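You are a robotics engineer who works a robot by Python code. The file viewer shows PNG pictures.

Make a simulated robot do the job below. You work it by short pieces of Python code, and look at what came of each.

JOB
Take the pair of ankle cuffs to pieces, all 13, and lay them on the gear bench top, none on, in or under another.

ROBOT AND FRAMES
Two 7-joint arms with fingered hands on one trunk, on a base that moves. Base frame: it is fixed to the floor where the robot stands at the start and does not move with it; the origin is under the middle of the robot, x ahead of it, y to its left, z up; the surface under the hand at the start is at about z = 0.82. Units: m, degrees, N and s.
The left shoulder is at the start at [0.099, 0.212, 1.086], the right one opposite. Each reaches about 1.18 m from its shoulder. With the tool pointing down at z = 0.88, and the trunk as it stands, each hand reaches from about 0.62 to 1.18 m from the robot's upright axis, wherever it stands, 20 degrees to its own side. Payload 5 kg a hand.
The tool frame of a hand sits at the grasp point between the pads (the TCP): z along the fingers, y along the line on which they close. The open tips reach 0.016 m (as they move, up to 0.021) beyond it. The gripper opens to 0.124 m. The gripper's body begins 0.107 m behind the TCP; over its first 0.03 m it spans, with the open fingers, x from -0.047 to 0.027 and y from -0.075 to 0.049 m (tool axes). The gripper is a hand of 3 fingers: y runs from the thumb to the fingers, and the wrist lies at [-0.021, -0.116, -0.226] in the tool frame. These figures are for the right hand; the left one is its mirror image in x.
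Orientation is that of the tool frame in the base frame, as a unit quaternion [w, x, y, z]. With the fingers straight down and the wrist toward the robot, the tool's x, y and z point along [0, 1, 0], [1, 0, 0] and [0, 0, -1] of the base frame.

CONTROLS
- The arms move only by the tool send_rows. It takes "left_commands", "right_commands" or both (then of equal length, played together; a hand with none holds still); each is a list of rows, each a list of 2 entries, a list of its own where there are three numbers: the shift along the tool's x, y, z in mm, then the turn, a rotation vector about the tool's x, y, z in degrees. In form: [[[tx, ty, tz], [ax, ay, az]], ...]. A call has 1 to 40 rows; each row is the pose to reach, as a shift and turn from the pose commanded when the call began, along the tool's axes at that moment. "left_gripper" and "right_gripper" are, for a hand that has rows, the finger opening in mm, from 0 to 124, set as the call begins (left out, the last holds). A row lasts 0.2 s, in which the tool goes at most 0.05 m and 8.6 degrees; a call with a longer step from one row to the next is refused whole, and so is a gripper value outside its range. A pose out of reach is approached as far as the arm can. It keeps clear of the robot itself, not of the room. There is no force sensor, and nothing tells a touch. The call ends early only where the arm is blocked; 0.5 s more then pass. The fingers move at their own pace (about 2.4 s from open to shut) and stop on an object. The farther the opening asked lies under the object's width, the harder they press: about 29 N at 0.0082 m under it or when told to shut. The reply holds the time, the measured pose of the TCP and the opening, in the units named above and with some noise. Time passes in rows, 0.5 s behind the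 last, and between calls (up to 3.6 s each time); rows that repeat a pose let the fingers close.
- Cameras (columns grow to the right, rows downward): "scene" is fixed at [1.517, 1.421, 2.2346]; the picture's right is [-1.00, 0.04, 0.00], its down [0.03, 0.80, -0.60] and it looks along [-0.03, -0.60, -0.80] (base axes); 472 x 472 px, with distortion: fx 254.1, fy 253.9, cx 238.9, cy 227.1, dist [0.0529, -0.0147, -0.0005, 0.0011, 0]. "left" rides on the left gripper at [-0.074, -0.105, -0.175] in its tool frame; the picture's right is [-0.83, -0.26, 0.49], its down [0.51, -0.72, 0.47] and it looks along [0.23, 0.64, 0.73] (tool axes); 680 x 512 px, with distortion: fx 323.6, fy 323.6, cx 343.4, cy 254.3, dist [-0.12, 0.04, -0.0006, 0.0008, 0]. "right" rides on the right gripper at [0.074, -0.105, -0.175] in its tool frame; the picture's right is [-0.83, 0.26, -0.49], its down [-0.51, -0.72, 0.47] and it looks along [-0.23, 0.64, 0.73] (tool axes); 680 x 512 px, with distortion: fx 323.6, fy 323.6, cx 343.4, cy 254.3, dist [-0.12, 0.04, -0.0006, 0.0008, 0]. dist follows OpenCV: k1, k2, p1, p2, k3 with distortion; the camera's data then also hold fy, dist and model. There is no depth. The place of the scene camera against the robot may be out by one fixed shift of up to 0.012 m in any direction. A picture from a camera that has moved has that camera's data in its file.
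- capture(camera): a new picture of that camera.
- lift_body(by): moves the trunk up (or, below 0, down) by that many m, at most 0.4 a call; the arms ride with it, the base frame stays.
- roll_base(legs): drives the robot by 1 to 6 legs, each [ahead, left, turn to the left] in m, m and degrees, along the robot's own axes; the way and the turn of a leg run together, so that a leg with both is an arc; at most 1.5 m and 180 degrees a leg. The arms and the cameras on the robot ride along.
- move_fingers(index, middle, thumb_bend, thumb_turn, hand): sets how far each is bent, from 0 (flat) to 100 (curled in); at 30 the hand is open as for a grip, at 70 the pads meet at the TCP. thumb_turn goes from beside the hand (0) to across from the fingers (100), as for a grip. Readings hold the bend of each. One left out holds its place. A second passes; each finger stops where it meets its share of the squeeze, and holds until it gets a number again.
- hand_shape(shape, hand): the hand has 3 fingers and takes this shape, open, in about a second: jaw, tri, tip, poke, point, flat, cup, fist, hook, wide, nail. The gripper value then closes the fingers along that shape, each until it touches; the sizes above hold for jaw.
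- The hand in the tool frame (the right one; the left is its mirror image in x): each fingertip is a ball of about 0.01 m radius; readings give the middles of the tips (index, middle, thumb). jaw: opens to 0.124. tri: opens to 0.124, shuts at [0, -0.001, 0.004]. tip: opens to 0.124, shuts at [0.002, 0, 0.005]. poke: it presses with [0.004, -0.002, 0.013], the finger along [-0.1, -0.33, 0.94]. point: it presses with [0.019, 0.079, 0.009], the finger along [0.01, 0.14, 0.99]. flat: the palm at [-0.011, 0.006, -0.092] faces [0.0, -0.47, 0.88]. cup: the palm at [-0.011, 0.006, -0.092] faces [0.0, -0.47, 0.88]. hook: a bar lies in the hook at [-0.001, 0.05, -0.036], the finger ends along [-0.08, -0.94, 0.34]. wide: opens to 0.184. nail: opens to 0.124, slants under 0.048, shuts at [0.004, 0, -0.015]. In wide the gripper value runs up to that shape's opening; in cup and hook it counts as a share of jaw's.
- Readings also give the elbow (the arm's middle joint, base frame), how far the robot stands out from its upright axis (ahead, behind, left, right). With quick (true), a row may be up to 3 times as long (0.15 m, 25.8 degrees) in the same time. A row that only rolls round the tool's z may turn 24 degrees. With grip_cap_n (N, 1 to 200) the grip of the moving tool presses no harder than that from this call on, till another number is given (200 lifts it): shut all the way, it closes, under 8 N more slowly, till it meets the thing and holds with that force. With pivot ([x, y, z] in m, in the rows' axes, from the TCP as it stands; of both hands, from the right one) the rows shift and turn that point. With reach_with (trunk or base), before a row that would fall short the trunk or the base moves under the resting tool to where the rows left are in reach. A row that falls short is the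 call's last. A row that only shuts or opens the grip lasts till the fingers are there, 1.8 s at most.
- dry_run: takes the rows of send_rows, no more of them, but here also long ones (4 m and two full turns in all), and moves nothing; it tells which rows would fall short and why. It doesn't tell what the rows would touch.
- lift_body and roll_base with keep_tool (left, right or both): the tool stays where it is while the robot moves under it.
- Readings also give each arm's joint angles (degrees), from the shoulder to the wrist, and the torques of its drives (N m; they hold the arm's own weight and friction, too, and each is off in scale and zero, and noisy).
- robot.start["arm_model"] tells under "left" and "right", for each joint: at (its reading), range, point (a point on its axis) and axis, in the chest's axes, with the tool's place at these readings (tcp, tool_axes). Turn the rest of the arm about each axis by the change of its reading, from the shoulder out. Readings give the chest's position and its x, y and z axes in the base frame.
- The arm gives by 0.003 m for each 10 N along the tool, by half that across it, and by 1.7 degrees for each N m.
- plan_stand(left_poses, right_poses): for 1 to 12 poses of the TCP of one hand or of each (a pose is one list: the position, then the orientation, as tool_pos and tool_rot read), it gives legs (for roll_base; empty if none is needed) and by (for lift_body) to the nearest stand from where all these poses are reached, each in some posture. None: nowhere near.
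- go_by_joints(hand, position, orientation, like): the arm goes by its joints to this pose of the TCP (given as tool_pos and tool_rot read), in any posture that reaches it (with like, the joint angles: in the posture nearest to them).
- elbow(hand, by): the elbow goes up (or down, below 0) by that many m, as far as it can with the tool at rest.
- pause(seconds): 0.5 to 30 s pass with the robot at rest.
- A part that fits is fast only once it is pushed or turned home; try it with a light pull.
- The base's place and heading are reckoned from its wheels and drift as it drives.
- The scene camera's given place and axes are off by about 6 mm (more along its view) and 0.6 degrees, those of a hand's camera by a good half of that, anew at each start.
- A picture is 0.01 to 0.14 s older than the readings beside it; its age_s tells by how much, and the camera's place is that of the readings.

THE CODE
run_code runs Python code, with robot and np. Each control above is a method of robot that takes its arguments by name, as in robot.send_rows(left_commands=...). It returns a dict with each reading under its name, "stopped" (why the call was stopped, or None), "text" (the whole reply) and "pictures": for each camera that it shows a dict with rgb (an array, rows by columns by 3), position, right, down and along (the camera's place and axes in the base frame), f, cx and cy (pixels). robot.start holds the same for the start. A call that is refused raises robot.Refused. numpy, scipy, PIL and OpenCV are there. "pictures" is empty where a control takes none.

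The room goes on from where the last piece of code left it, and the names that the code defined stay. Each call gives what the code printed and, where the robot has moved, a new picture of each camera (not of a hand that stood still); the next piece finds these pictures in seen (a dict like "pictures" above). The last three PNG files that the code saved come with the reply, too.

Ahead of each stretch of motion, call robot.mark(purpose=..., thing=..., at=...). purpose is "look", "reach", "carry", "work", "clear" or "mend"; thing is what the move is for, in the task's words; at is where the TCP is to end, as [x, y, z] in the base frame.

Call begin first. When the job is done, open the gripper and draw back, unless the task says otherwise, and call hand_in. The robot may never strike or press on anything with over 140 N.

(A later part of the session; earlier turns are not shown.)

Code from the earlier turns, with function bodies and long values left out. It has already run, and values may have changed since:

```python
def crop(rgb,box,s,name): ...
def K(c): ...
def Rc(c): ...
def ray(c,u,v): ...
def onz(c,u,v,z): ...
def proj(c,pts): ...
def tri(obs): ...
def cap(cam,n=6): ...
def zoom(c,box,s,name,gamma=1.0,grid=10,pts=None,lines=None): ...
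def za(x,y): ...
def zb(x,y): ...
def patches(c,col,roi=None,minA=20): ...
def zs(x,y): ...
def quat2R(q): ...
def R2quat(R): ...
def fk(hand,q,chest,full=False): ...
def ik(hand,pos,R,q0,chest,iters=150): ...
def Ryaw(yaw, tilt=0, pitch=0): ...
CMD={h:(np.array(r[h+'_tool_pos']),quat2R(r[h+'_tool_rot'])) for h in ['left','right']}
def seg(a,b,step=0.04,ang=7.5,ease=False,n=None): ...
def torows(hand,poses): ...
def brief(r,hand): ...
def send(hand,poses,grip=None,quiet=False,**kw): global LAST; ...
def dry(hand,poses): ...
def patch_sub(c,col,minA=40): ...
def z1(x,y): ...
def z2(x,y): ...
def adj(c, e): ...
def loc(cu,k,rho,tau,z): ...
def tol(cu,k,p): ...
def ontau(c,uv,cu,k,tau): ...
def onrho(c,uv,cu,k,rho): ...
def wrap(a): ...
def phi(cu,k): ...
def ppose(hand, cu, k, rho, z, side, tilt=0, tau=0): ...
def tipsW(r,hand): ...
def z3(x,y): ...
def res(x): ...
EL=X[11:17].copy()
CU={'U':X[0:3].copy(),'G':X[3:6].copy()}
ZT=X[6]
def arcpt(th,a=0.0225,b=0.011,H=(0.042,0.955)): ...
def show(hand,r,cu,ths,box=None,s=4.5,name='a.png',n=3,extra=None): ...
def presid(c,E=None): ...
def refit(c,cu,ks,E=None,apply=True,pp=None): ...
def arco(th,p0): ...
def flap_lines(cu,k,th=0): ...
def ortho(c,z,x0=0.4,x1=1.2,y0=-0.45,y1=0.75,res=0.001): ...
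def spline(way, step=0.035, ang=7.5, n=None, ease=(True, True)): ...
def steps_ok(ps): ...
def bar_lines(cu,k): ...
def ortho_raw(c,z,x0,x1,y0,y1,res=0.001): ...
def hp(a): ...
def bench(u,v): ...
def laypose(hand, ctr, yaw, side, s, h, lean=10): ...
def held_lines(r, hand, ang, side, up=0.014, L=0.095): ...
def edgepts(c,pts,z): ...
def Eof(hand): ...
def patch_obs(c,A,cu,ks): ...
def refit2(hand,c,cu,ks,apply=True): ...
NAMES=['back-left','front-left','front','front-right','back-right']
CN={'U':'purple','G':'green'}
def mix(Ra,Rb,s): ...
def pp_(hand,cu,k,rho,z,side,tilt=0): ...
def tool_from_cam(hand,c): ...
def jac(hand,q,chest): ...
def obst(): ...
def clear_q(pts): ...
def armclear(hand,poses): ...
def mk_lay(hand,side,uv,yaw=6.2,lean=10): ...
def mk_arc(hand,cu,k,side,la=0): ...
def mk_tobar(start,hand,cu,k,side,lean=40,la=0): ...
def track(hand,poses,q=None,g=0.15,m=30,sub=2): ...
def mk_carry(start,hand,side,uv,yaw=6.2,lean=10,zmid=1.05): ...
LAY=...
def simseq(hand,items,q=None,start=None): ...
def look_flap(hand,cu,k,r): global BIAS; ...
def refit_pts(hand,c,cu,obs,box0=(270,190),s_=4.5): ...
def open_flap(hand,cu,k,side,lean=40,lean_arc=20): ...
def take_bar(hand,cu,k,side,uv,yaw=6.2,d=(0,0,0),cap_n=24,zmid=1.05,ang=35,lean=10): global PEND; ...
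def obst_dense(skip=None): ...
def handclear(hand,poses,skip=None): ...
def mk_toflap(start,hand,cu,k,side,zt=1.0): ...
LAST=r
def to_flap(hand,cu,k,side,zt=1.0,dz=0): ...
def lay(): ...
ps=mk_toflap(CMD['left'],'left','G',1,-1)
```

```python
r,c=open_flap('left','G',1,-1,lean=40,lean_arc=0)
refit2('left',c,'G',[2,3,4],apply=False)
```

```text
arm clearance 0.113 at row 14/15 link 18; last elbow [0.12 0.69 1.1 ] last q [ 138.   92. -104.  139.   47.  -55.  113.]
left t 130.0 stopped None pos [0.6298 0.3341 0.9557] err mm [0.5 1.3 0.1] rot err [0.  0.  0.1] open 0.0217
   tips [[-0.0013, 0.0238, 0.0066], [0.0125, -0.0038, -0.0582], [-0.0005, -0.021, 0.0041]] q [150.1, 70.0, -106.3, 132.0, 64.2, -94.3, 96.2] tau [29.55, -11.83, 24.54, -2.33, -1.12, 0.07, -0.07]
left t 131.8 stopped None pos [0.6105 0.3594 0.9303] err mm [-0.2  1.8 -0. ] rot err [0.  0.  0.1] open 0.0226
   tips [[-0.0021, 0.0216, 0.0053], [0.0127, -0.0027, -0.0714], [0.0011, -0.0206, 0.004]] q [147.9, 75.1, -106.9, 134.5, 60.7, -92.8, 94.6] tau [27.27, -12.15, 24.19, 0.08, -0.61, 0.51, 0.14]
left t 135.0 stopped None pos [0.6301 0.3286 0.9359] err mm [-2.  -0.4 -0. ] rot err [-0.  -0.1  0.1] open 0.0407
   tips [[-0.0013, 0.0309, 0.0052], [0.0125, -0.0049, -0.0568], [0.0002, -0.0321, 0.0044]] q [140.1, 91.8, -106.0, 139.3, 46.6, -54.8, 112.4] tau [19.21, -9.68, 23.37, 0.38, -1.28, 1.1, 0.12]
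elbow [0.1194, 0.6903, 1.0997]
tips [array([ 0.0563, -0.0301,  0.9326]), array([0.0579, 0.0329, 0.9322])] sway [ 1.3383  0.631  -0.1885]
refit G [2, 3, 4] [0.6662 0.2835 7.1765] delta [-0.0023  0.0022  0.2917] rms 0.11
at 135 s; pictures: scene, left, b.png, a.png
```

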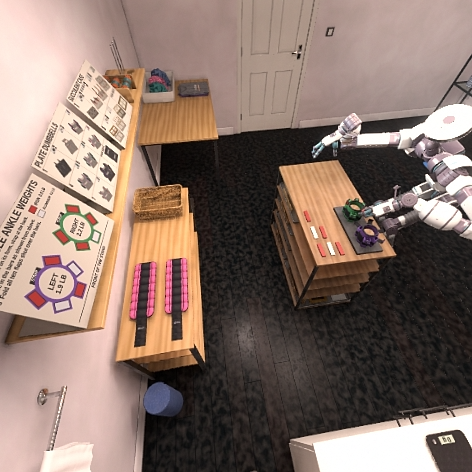

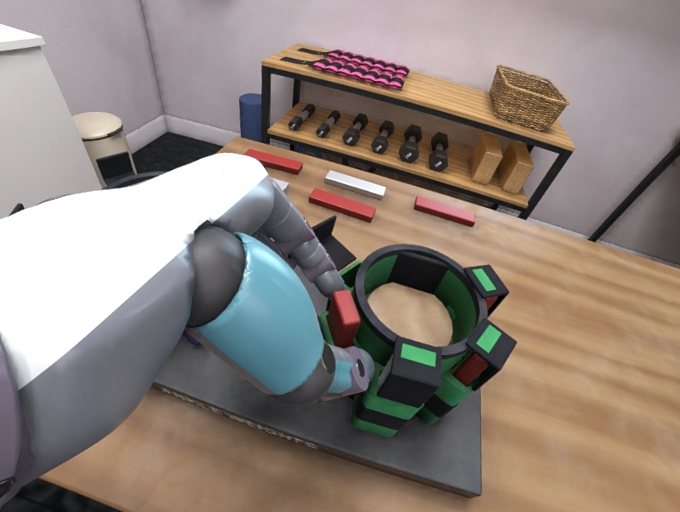

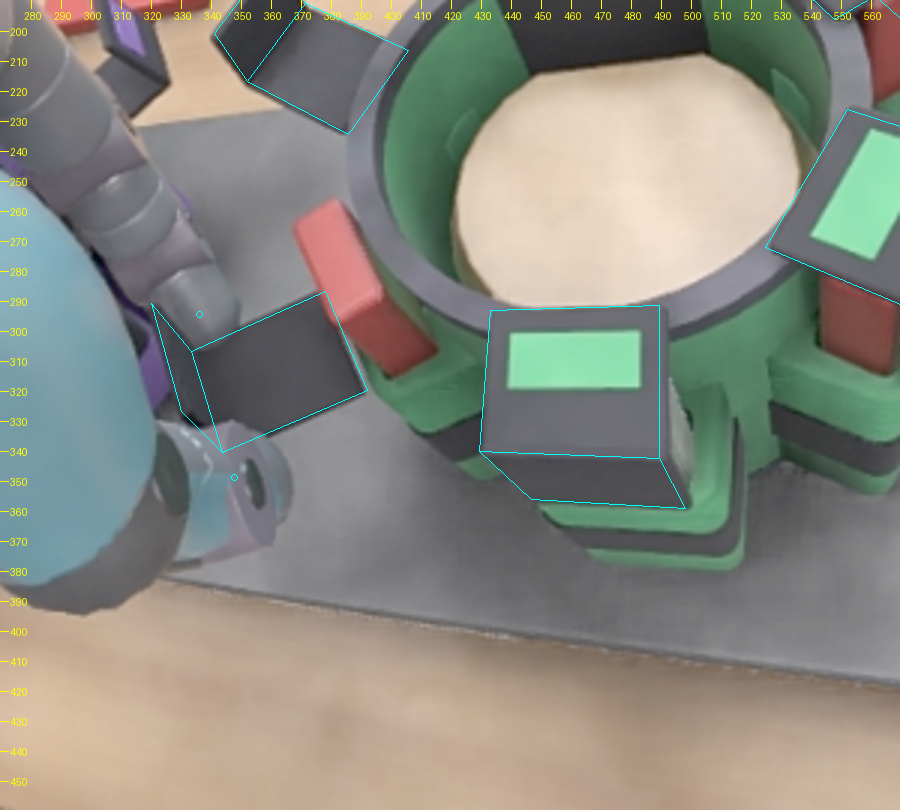

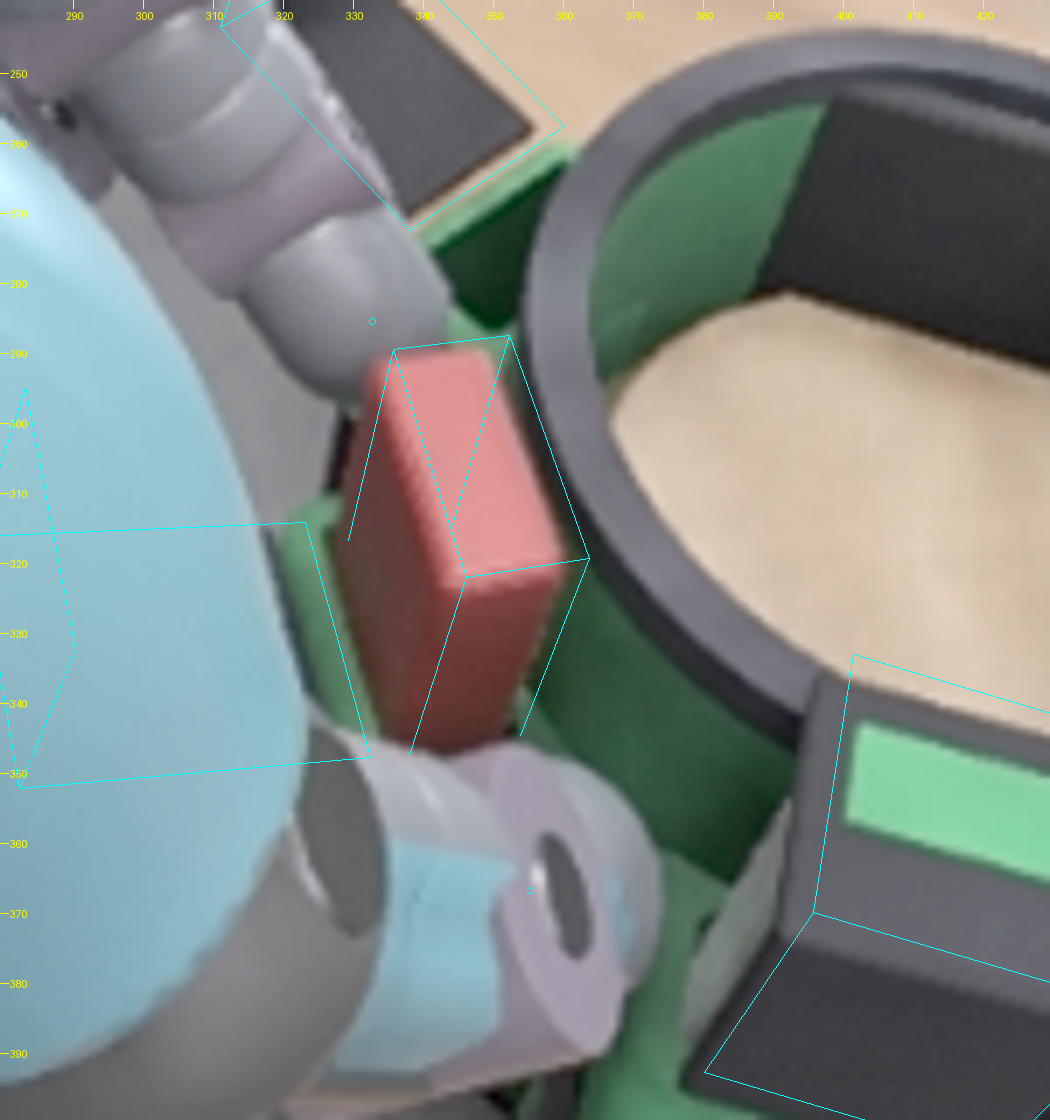

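```python
r,c=take_bar('left','G',1,-1,(0.40,-0.39),d=(-0.0004,-0.0005,0.0),ang=30)
```

```text
arm clearance 0.117 at row 0/17 link 18; last elbow [0.46 0.52 1.18] last q [ 138.   44. -100.   90.   64.  -74.   53.]
left t 137.2 stopped None pos [0.6311 0.3303 0.9358] err mm [-1.7  1.3 -0.1] rot err [-0.1 -0.1 -0. ] open 0.0189
   tips [[-0.0023, 0.0199, 0.0045], [0.012, -0.0053, -0.0688], [0.0005, -0.0214, 0.0032]] q [140.0, 91.6, -106.0, 139.1, 46.5, -54.8, 112.6] tau [18.92, -9.06, 24.64, 0.68, -1.1, 1.31, -0.12]
left t 141.2 stopped None pos [0.9067 0.2607 0.9568] err mm [0.3 0.  1.2] rot err [ 0.  -0.2  0.1] open 0.0188
   tips [[-0.0023, 0.0199, 0.0045], [0.0119, -0.0032, -0.071], [0.0005, -0.0214, 0.0032]] q [141.6, 43.5, -104.4, 89.9, 66.2, -71.6, 54.2] tau [54.37, -6.81, 30.99, -3.69, -1.44, 1.08, 0.31]
elbow [0.454, 0.5167, 1.1971]
arm clearance 0.062 at row 8/9 link 13; last elbow [0.48 0.49 1.15] last q [ 134.   39. -107.   90.   58.  -67.   63.]
at 141 s; pictures: scene, left, b.png
```

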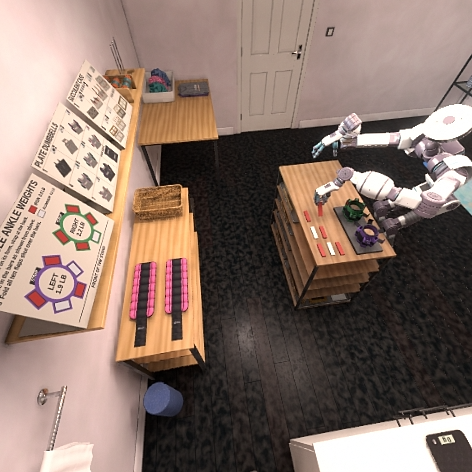

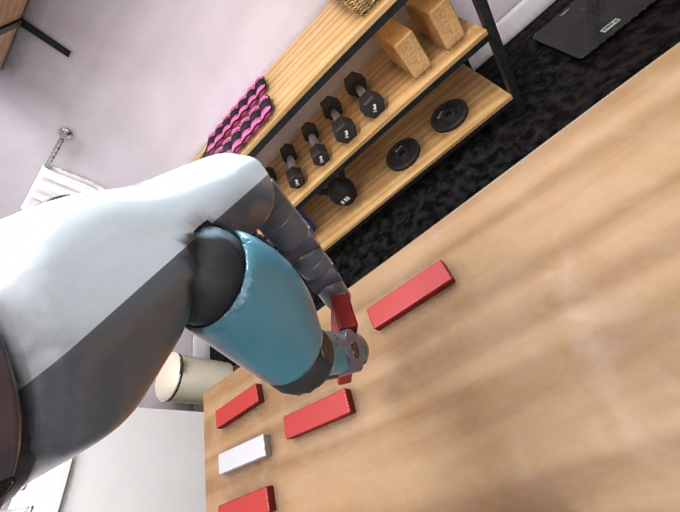

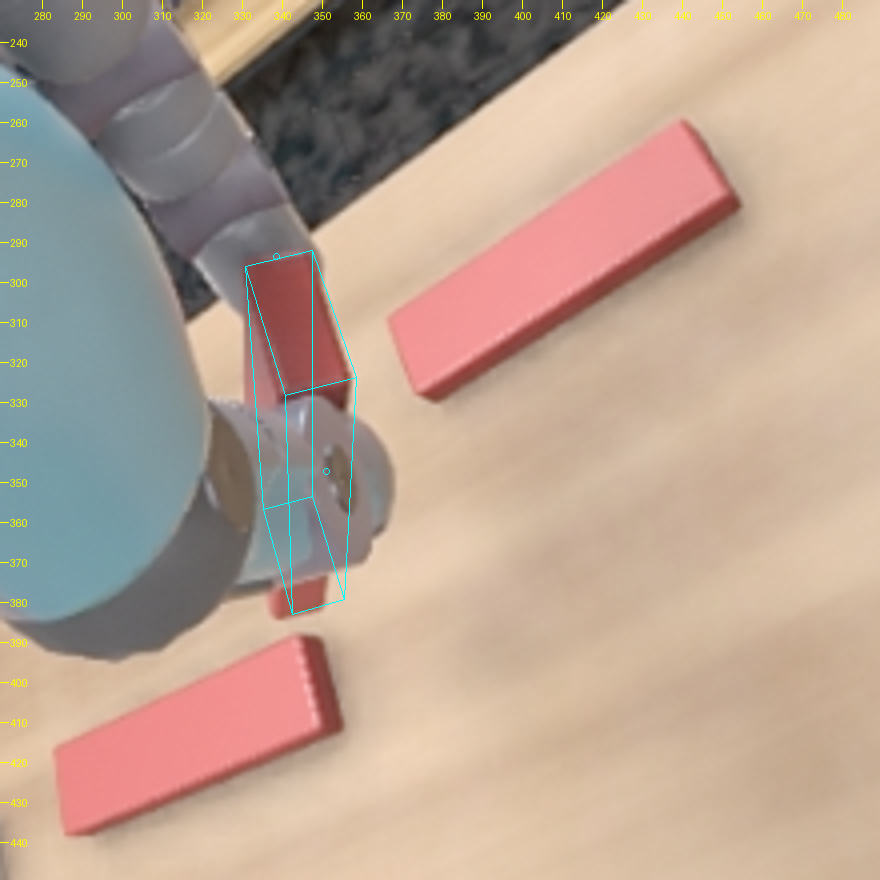

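```python
r,c=lay()
CU['G']=np.array([0.6670,0.2828,7.0])
for la in [0,20]:
    s2=mk_arc('left','G',2,1,la);print(la,handclear('left',s2+mk_tobar(s2[-1],'left','G',2,1,40,la),('G',2)))
assert abs(r['left_tool_pos'][2]-CMD['left'][0][2])<0.004
r,c=to_flap('left','G',2,1)
```

```text
arm clearance 0.062 at row 8/9 link 13; last elbow [0.48 0.49 1.15] last q [ 134.   39. -107.   90.   58.  -67.   63.]
left t 143.5 stopped None pos [0.9097 0.2199 0.8367] err mm [-1.3  1.   1.6] rot err [-0.1 -0.  -0.1] open 0.0186
   tips [[-0.002, 0.0178, 0.0048], [0.0119, -0.0032, -0.071], [-0.0008, -0.0202, 0.0024]] q [135.2, 39.4, -108.7, 90.0, 58.9, -66.5, 63.8] tau [49.25, -3.83, 26.15, -1.4, -0.41, 0.61, 0.11]
elbow [0.4847, 0.4885, 1.1522]
0 [(17, 4), (22, 4), (25, 5), (27, 5), (29, 5), (29, 6), (28, 6), (28, 6), (30, 5), (28, 5), (26, 5), (23, 5), (20, 4), (14, 0), (12, 0)]
20 [(17, 4), (22, 4), (26, 5), (29, 5), (32, 5), (35, 5), (36, 5), (36, 5), (34, 5), (29, 5), (23, 5), (15, 0), (12, 0)]
arm clearance 0.080 at row 0/17 link 13; last elbow [0.26 0.66 1.13] last q [136.  74. -92. 115. 121. -69. -44.]
left t 149.2 stopped None pos [0.6052 0.2762 0.9557] err mm [ 0.2  1.  -0.3] rot err [ 0.1 -0.1  0. ] open 0.0397
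   tips [[-0.0007, 0.0307, 0.0065], [0.0129, -0.0036, -0.0565], [0.0001, -0.0324, 0.0034]] q [137.9, 73.5, -93.4, 115.4, 121.8, -68.7, -44.3] tau [32.45, -8.18, 26.78, -2.52, 1.23, 0.73, 0.12]
elbow [0.2635, 0.6583, 1.1318]
no patches
tips [array([0.0632, 0.031 , 0.9493]), array([ 0.0624, -0.0321,  0.9525])] bias [-0.      0.0002  0.0001]
at 149 s; pictures: scene, left, c.png, a.png
```

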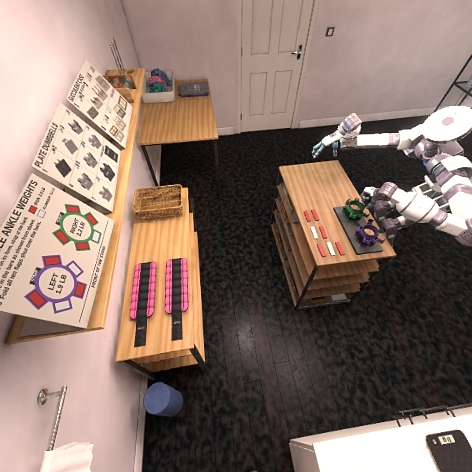

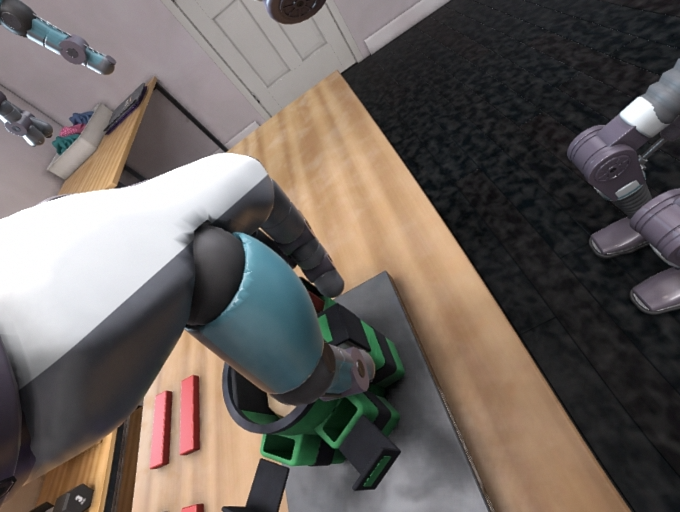

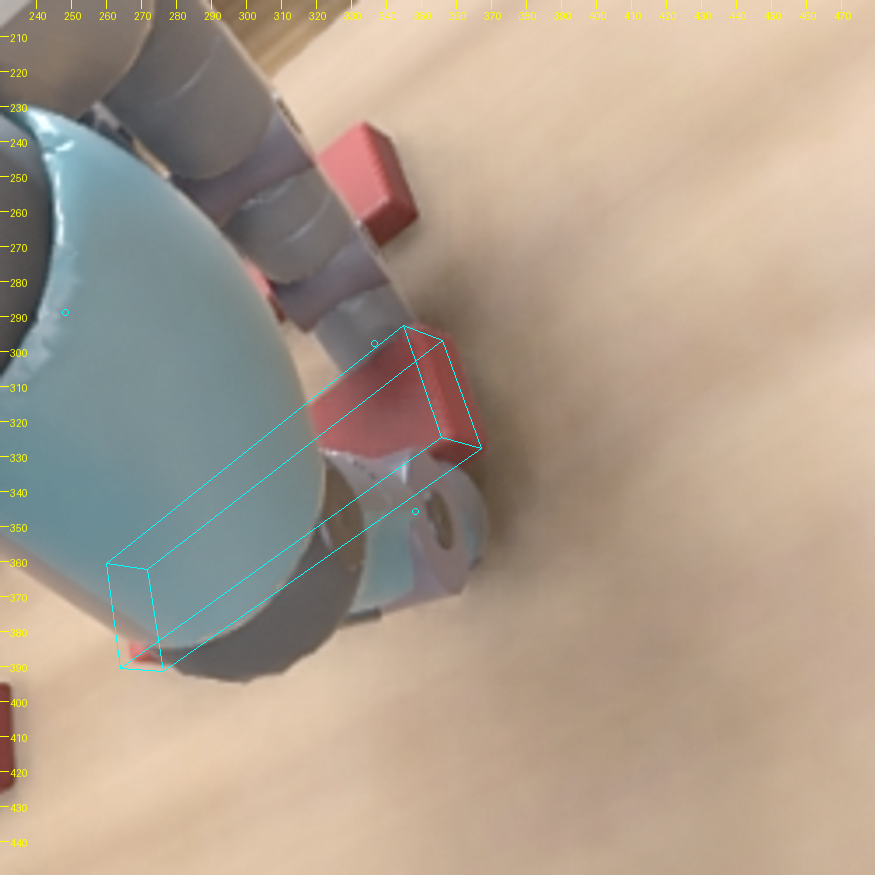

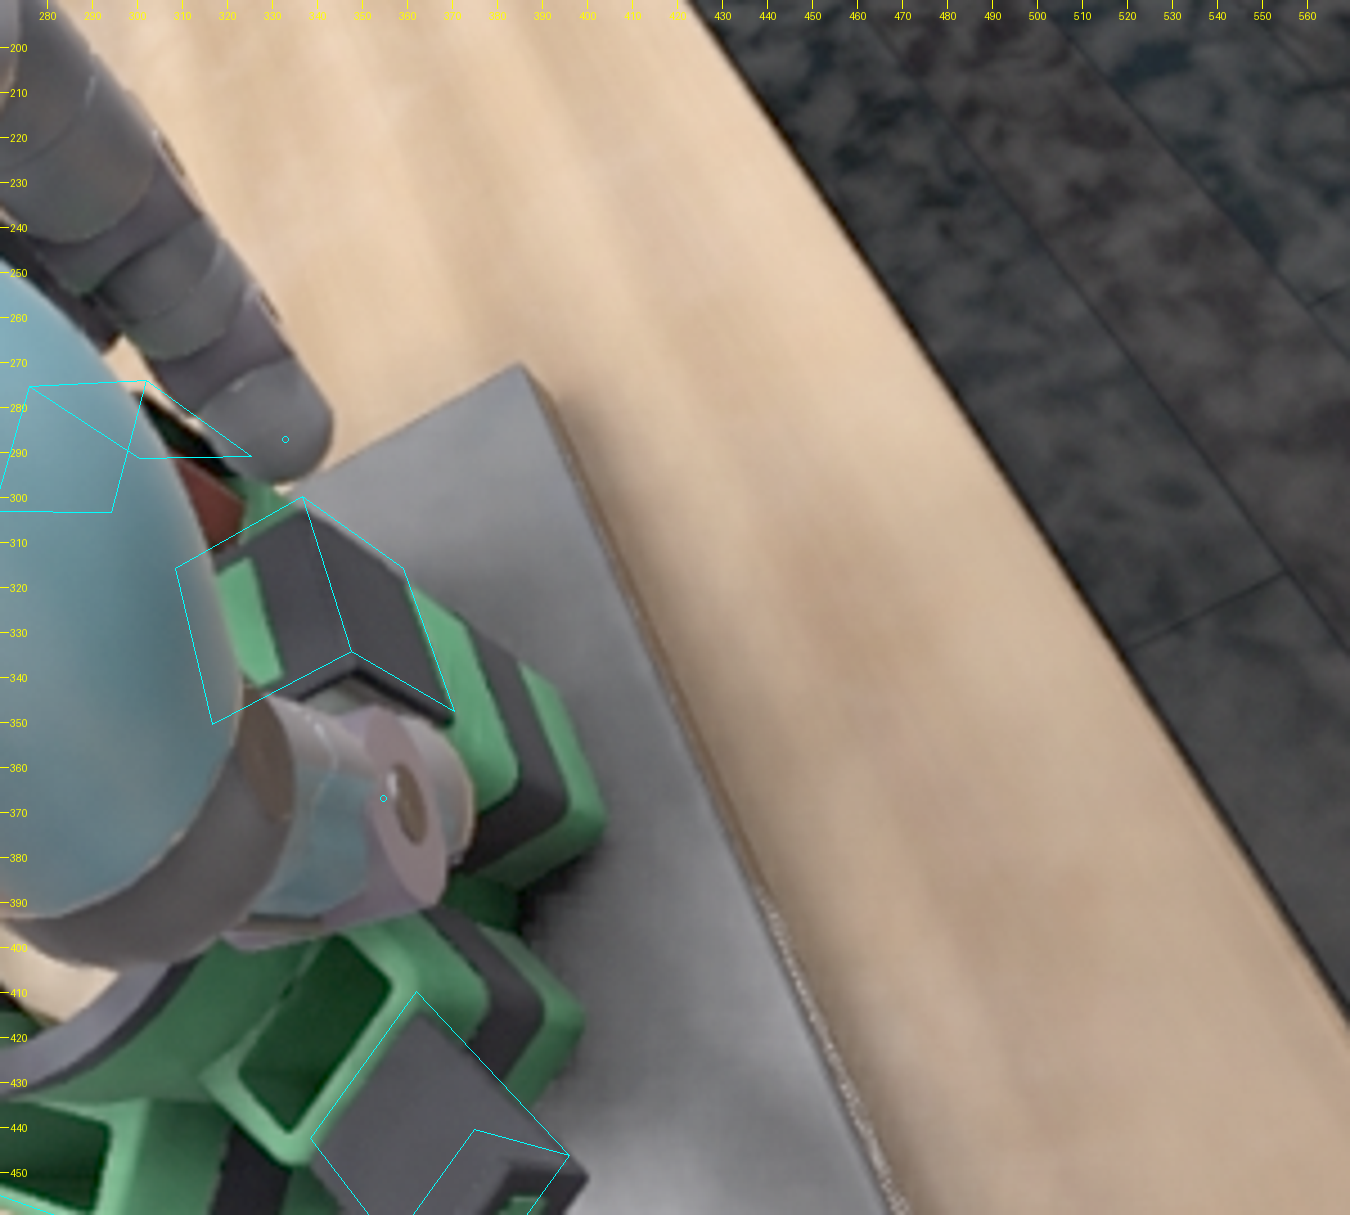

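```python
refit_pts('left',c,'G',[(2,(0.0656,0.0135,ZT),(303,508)),(2,(0.0656,-0.0135,ZT),(351,665)),(2,(0.0656,-0.0135,0.922),(453,724))])
RB=0.0556
r,c=open_flap('left','G',2,1,lean=40,lean_arc=20)
```

```text
refit [0.6675 0.2847] delta [0.0005 0.0019] [-0.2  0.1  0.   0.   0.2 -0.1]
arm clearance 0.132 at row 12/13 link 18; last elbow [0.15 0.69 1.1 ] last q [135.  87. -95. 137.  85. -41. -44.]
left t 150.3 stopped None pos [0.606  0.2782 0.9568] err mm [0.6 0.9 0.7] rot err [ 0.1 -0.1  0. ] open 0.0212
   tips [[-0.0022, 0.0224, 0.0066], [0.0129, -0.0036, -0.0565], [0.0002, -0.022, 0.0047]] q [137.9, 73.7, -93.3, 115.2, 121.9, -68.8, -44.5] tau [31.15, -7.02, 27.16, -2.53, 1.06, 0.47, -0.03]
left t 152.3 stopped None pos [0.5716 0.2742 0.9325] err mm [-1.4  0.9  1.6] rot err [-0.   0.1 -0.2] open 0.0209
   tips [[-0.002, 0.0183, 0.0052], [0.0124, -0.0044, -0.0714], [-0.0001, -0.0225, 0.0043]] q [135.5, 84.2, -92.3, 131.9, 104.2, -54.2, -44.1] tau [22.25, -5.85, 25.15, -1.65, 0.66, 1.5, 0.1]
left t 154.9 stopped None pos [0.6098 0.2761 0.9374] err mm [-0.4 -1.8 -0.3] rot err [ 0.1 -0.3 -0.1] open 0.0399
   tips [[-0.0006, 0.0297, 0.0048], [0.0113, -0.0041, -0.0571], [-0.0005, -0.0326, 0.0037]] q [132.2, 87.4, -92.3, 136.7, 85.0, -41.0, -43.7] tau [21.11, -4.32, 24.59, -1.34, 0.07, 1.66, 0.24]
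elbow [0.1556, 0.6896, 1.1009]
tips [array([0.0558, 0.0302, 0.9321]), array([ 0.0566, -0.0321,  0.9329])] sway [-0.2897  1.0157 -1.2902]
at 155 s; pictures: scene, left, b.png, a.png
```

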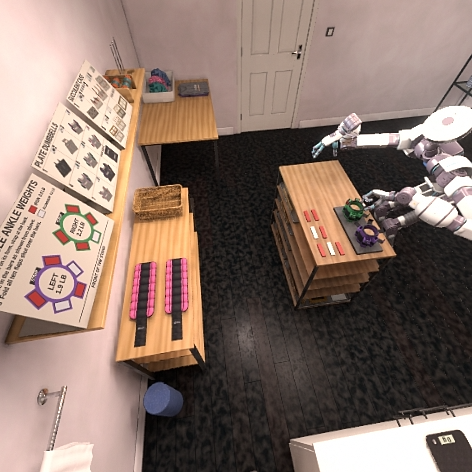

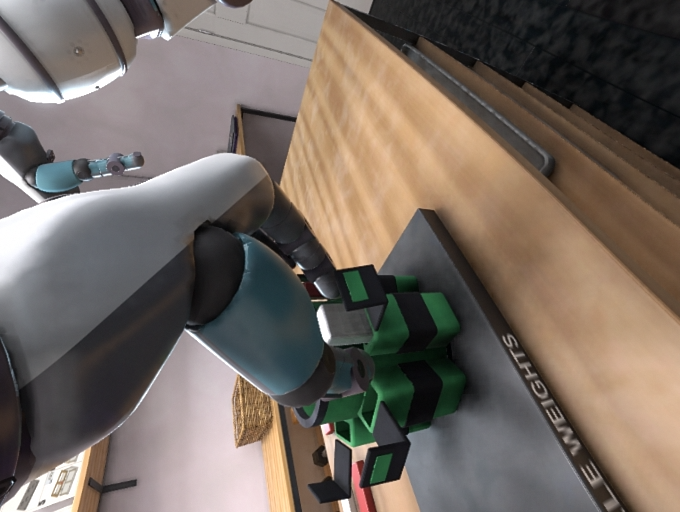

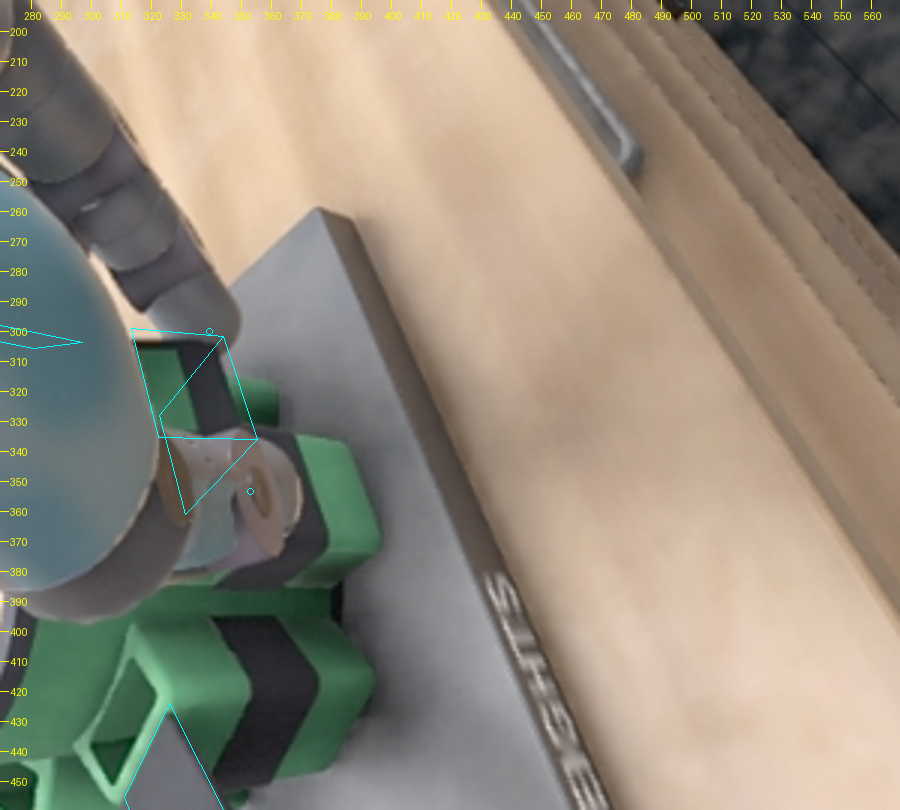

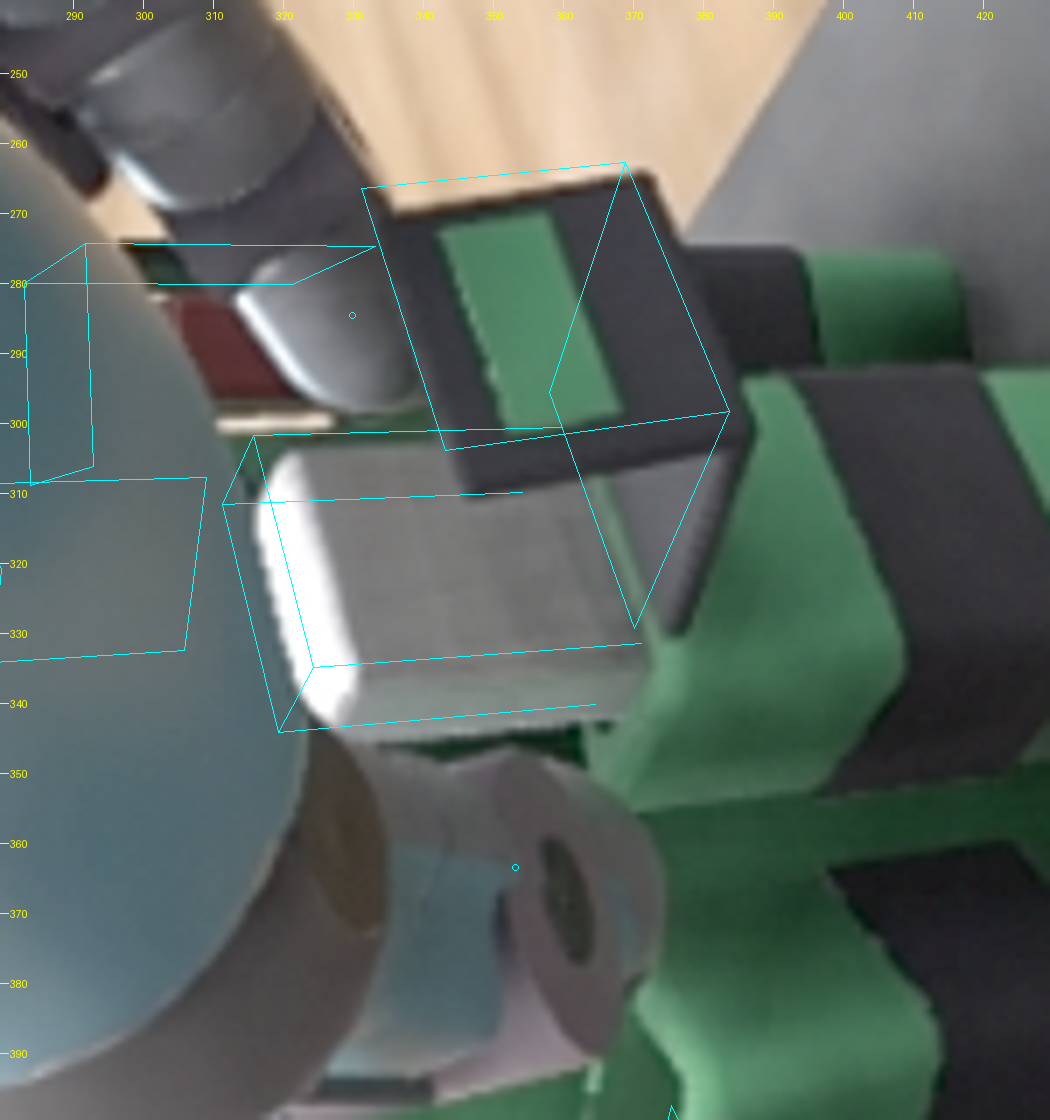

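```python
b=mk_lay('left',1,(0.34,-0.245));print(min(handclear('left',b)))
r,c=take_bar('left','G',2,1,(0.34,-0.245),d=(-0.0013,-0.002,0.0),ang=35)
```

```text
(32, 7)
arm clearance 0.134 at row 0/21 link 18; last elbow [0.32 0.64 1.13] last q [134.  67. -91.  98.  77. -61.  44.]
left t 156.0 stopped None pos [0.61   0.2792 0.9373] err mm [-1.2 -0.8 -0.4] rot err [ 0.1 -0.2 -0.2] open 0.018
   tips [[-0.0018, 0.0212, 0.0054], [0.0113, -0.0041, -0.0571], [-0.0002, -0.0209, 0.0044]] q [132.1, 87.6, -92.2, 136.4, 85.6, -41.0, -44.3] tau [21.54, -3.91, 24.72, -0.02, 0.16, 1.49, 0.19]
Traceback (most recent call last):
  File "code61", line 3, in <module>
    r,c=take_bar('left','G',2,1,(0.34,-0.245),d=(-0.0013,-0.002,0.0),ang=35)
        ~~~~~~~~^^^^^^^^^^^^^^^^^^^^^^^^^^^^^^^^^^^^^^^^^^^^^^^^^^^^^^^^^^^^
  File "code41", line 11, in take_bar
    assert 0.018<r[hand+'_opening']<0.028
           ^^^^^^^^^^^^^^^^^^^^^^^^^^^^^^
AssertionError
at 156 s; pictures: scene, left
```

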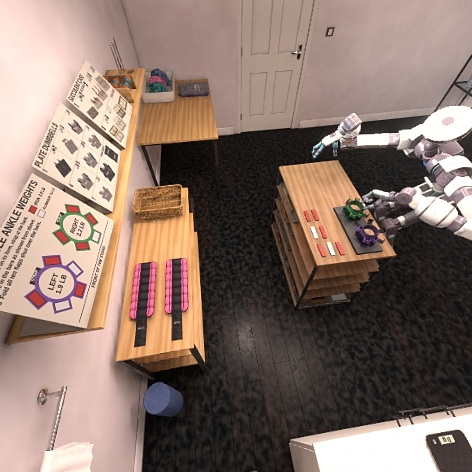

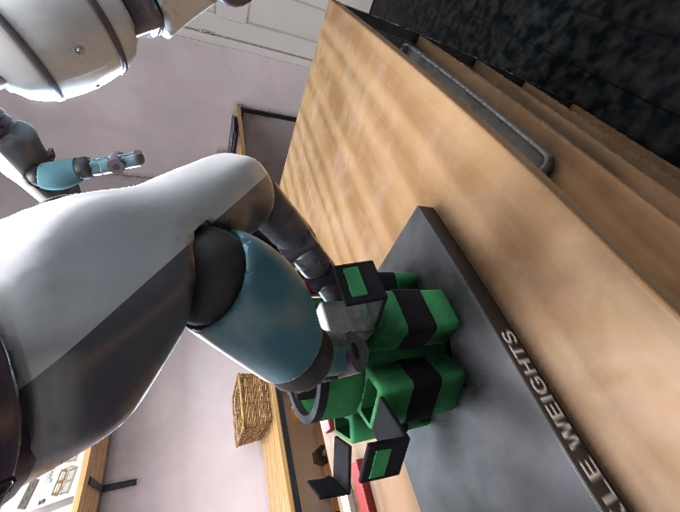

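```python
def gap(r,hand): t=r[hand+'_fingertips'];return t[0][1]-t[2][1]-0.02
def take_bar(hand,cu,k,side,uv,yaw=6.2,d=(0,0,0),cap_n=24,zmid=1.05,ang=35,lean=10,close=True):
    global PEND
    p0,R0=CMD[hand];a=np.radians(phi(cu,k))
    p0=p0+np.array([d[0]*np.cos(a)-d[1]*np.sin(a),d[0]*np.sin(a)+d[1]*np.cos(a),d[2]])
    ctr=bench(*uv);ps=mk_carry((p0,R0),hand,side,uv,yaw,lean,zmid)
    assert armclear(hand,ps)>0.025
    dd=robot.dry_run(**{hand+'_commands':torows(hand,ps+mk_lay(hand,side,uv,yaw,lean))})
    assert 'every row is in reach' in dd['text'],dd['text']
    r=send(hand,[(p0,R0)]*3,grip=0,grip_cap_n=cap_n) if close else LAST
    assert 0.017<(r[hand+'_opening']+gap(r,hand))/2<0.029
    robot.mark(purpose='carry',thing=f'bar from the {NAMES[k]} pocket of the {CN[cu]} cuff',at=laypose(hand,ctr,yaw,side,-0.006,0.0095,lean)[0].tolist())
    r=send(hand,ps);print('elbow',r[hand+'_elbow'])
    c=show(hand,r,cu,[None]*5,box=(270,230,490,450) if hand=='left' else (195,230,415,450),s=4,extra=held_lines(r,hand,ang,side,up=0.013,L=0.098),name='b.png')
    PEND=(hand,ctr,yaw,side,lean)
    armclear(hand,mk_lay(hand,side,uv,yaw,lean))
    return r,c
r,c=take_bar('left','G',2,1,(0.34,-0.245),ang=35,close=False)
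```

```text
arm clearance 0.134 at row 0/21 link 18; last elbow [0.32 0.64 1.13] last q [134.  67. -91.  98.  77. -61.  44.]
left t 161.0 stopped None pos [0.8313 0.3951 0.9544] err mm [-0.3  1.2 -0.9] rot err [0.1 0.1 0.1] open 0.0179
   tips [[-0.0027, 0.0177, 0.0046], [0.0129, -0.002, -0.0711], [0.0003, -0.0214, 0.0027]] q [134.1, 66.9, -92.6, 97.8, 77.3, -60.4, 44.1] tau [42.3, -5.35, 34.83, -0.92, -0.44, 1.26, 0.08]
elbow [0.3122, 0.6371, 1.1313]
arm clearance 0.037 at row 8/9 link 18; last elbow [0.3  0.65 1.1 ] last q [126.  70. -96.  96.  73. -49.  43.]
at 161 s; pictures: scene, left, b.png
```

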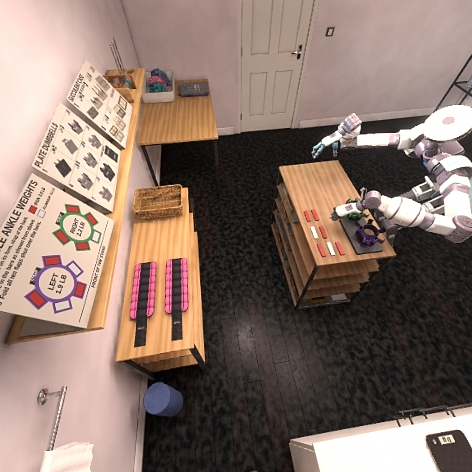

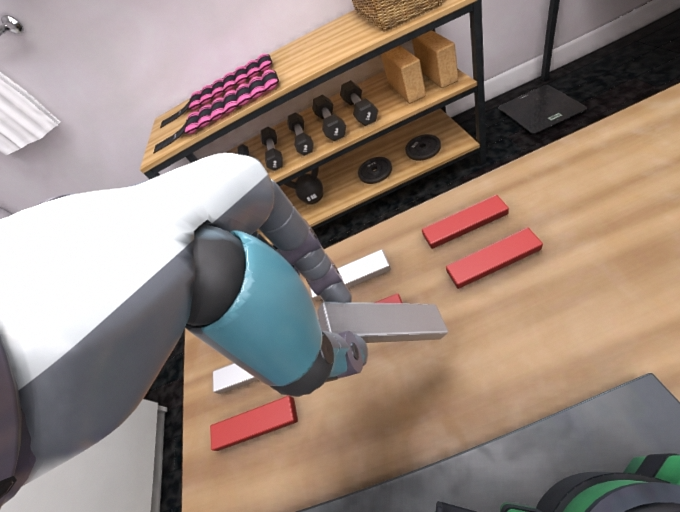

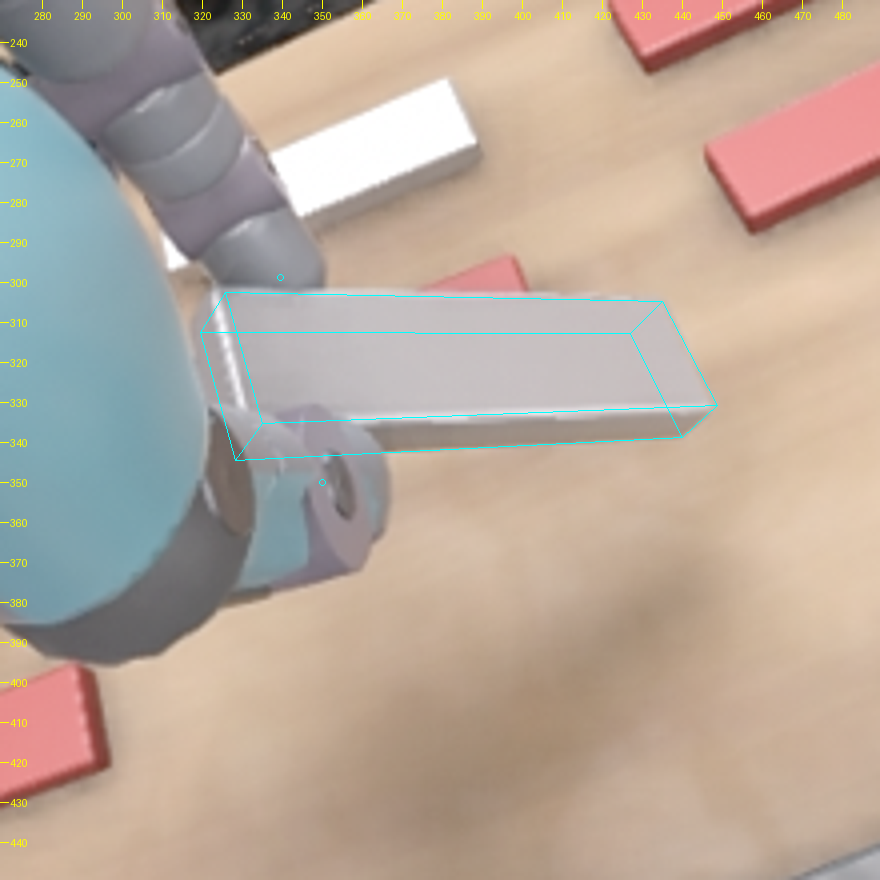

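```python
r,c=lay()
assert abs(r['left_tool_pos'][2]-CMD['left'][0][2])<0.004
r,c=to_flap('left','G',3,1)
```

```text
arm clearance 0.037 at row 8/9 link 18; last elbow [0.3  0.65 1.1 ] last q [126.  70. -96.  96.  73. -49.  43.]
left t 163.2 stopped None pos [0.8276 0.4352 0.8355] err mm [ 0.5 -0.5  0.7] rot err [ 0.1 -0.1  0.1] open 0.0155
   tips [[-0.0031, 0.0136, 0.0057], [0.0129, -0.002, -0.0711], [-0.0026, -0.0195, 0.0026]] q [123.3, 69.5, -93.9, 95.8, 73.1, -48.9, 42.3] tau [37.91, 0.31, 30.27, -0.09, -0.25, 1.19, 0.15]
elbow [0.2974, 0.6464, 1.0979]
arm clearance 0.052 at row 0/14 link 18; last elbow [0.29 0.65 1.14] last q [134.  70. -90. 129.  75. -66.  40.]
left t 168.2 stopped None pos [0.6422 0.2281 0.9549] err mm [-0.9  0.9 -1.1] rot err [-0.   0.3 -0.3] open 0.0431
   tips [[-0.0014, 0.0306, 0.0046], [0.0138, -0.005, -0.0565], [-0.0007, -0.0315, 0.0041]] q [130.6, 70.4, -85.9, 129.0, 74.4, -66.6, 39.8] tau [33.26, -2.2, 25.37, -2.27, -0.65, 1.03, -0.05]
elbow [0.2894, 0.6508, 1.1308]
refit G [3] [0.6657 0.2855 7.    ] delta [-0.0018  0.0008  0.    ] rms 0.0
tips [array([0.0628, 0.033 , 0.9519]), array([ 0.0622, -0.0291,  0.9524])] bias [-0.0005 -0.0005 -0.0003]
at 168 s; pictures: scene, left, c.png, a.png
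```

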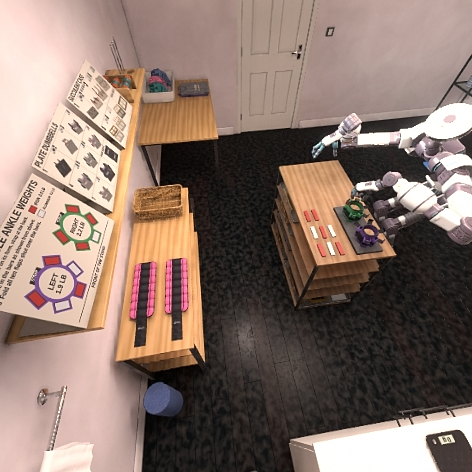

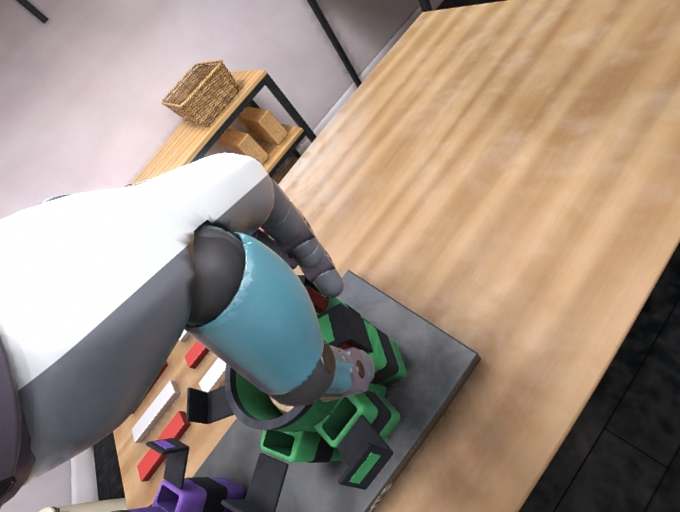

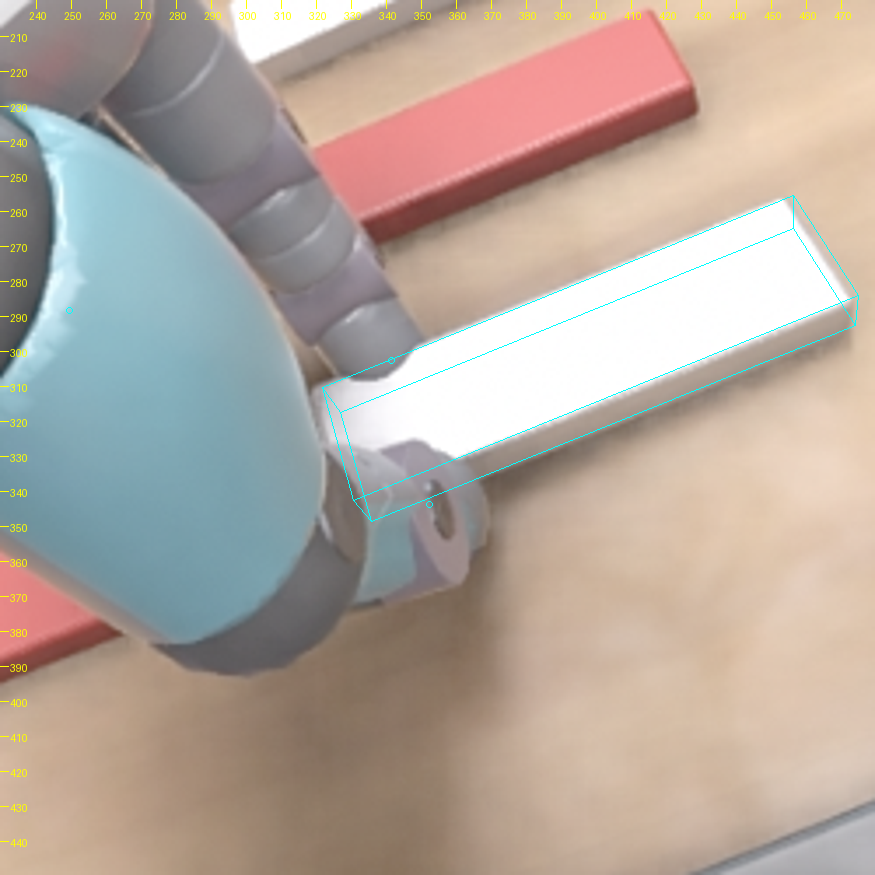

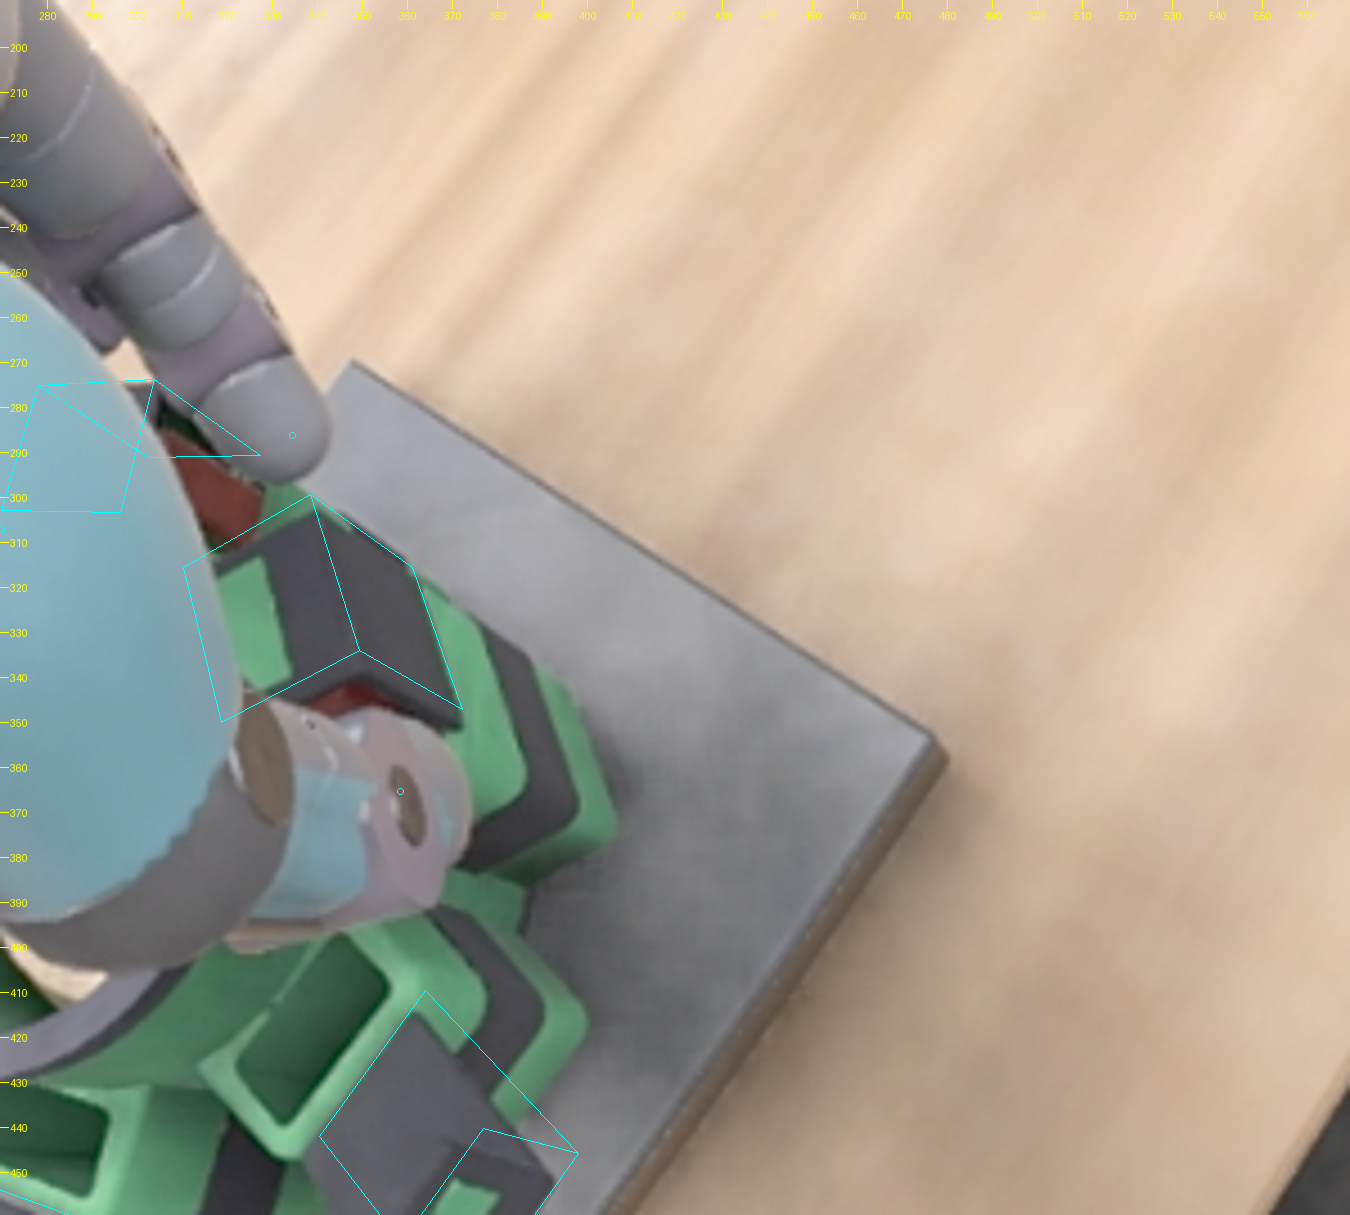

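```python
CU['G'][2]=5.8
refit_pts('left',c,'G',[(3,(0.0656,0.0135,ZT),(311,512)),(3,(0.0656,-0.0135,ZT),(359,670)),(3,(0.0656,-0.0135,0.922),(462,727))])
A=adj(c,EL);print((proj(A,flap_lines('G',2,80)[1])-[270,190]+.5)*4.5)
r,c=open_flap('left','G',3,1,lean=40,lean_arc=20)
```

```text
refit [0.6666 0.286 ] delta [0.0009 0.0005] [ 0.2 -0.2 -0.2  0.  -0.   0.2]
[[ 568.8184 1179.9032]
 [ 418.6676 1009.3934]
 [ 310.3022 1153.7439]
 [ 446.8677 1343.2081]]
arm clearance 0.132 at row 12/13 link 18; last elbow [0.38 0.59 1.15] last q [134.  57. -98. 139.  42. -94.  43.]
left t 169.3 stopped None pos [0.6415 0.2276 0.9564] err mm [ 1.  -0.9  0.7] rot err [ 0.   0.2 -0.1] open 0.022
   tips [[-0.0011, 0.0243, 0.0051], [0.0132, -0.0045, -0.0574], [-0.0002, -0.0212, 0.0045]] q [130.5, 70.8, -85.8, 129.0, 75.2, -66.0, 38.1] tau [32.2, -2.59, 26.06, -2.53, -0.63, 1.22, -0.07]
left t 171.1 stopped None pos [0.6264 0.1978 0.9324] err mm [-0.8 -0.9  1.9] rot err [-0.  -0.4 -0.3] open 0.0233
   tips [[-0.0019, 0.0212, 0.0043], [0.0132, -0.0035, -0.0706], [-0.001, -0.0224, 0.0027]] q [130.6, 61.2, -89.6, 136.9, 55.3, -82.1, 47.5] tau [32.86, -1.31, 22.9, -2.53, -1.01, 0.17, -0.13]
left t 173.8 stopped None pos [0.6413 0.2325 0.9378] err mm [-1.2 -0.4  0.5] rot err [-0.  -0.2 -0.2] open 0.0411
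   tips [[-0.0009, 0.031, 0.0045], [0.0127, -0.0034, -0.0573], [-0.0012, -0.0322, 0.004]] q [131.6, 57.2, -94.9, 138.7, 41.0, -94.5, 42.3] tau [35.15, -2.79, 23.84, -1.99, -1.72, -0.28, 0.14]
elbow [0.3816, 0.5922, 1.1396]
tips [array([0.0552, 0.0315, 0.9337]), array([ 0.0558, -0.0317,  0.9337])] sway [ 2.2253  0.9355 -0.1938]
at 174 s; pictures: scene, left, b.png, a.png
```

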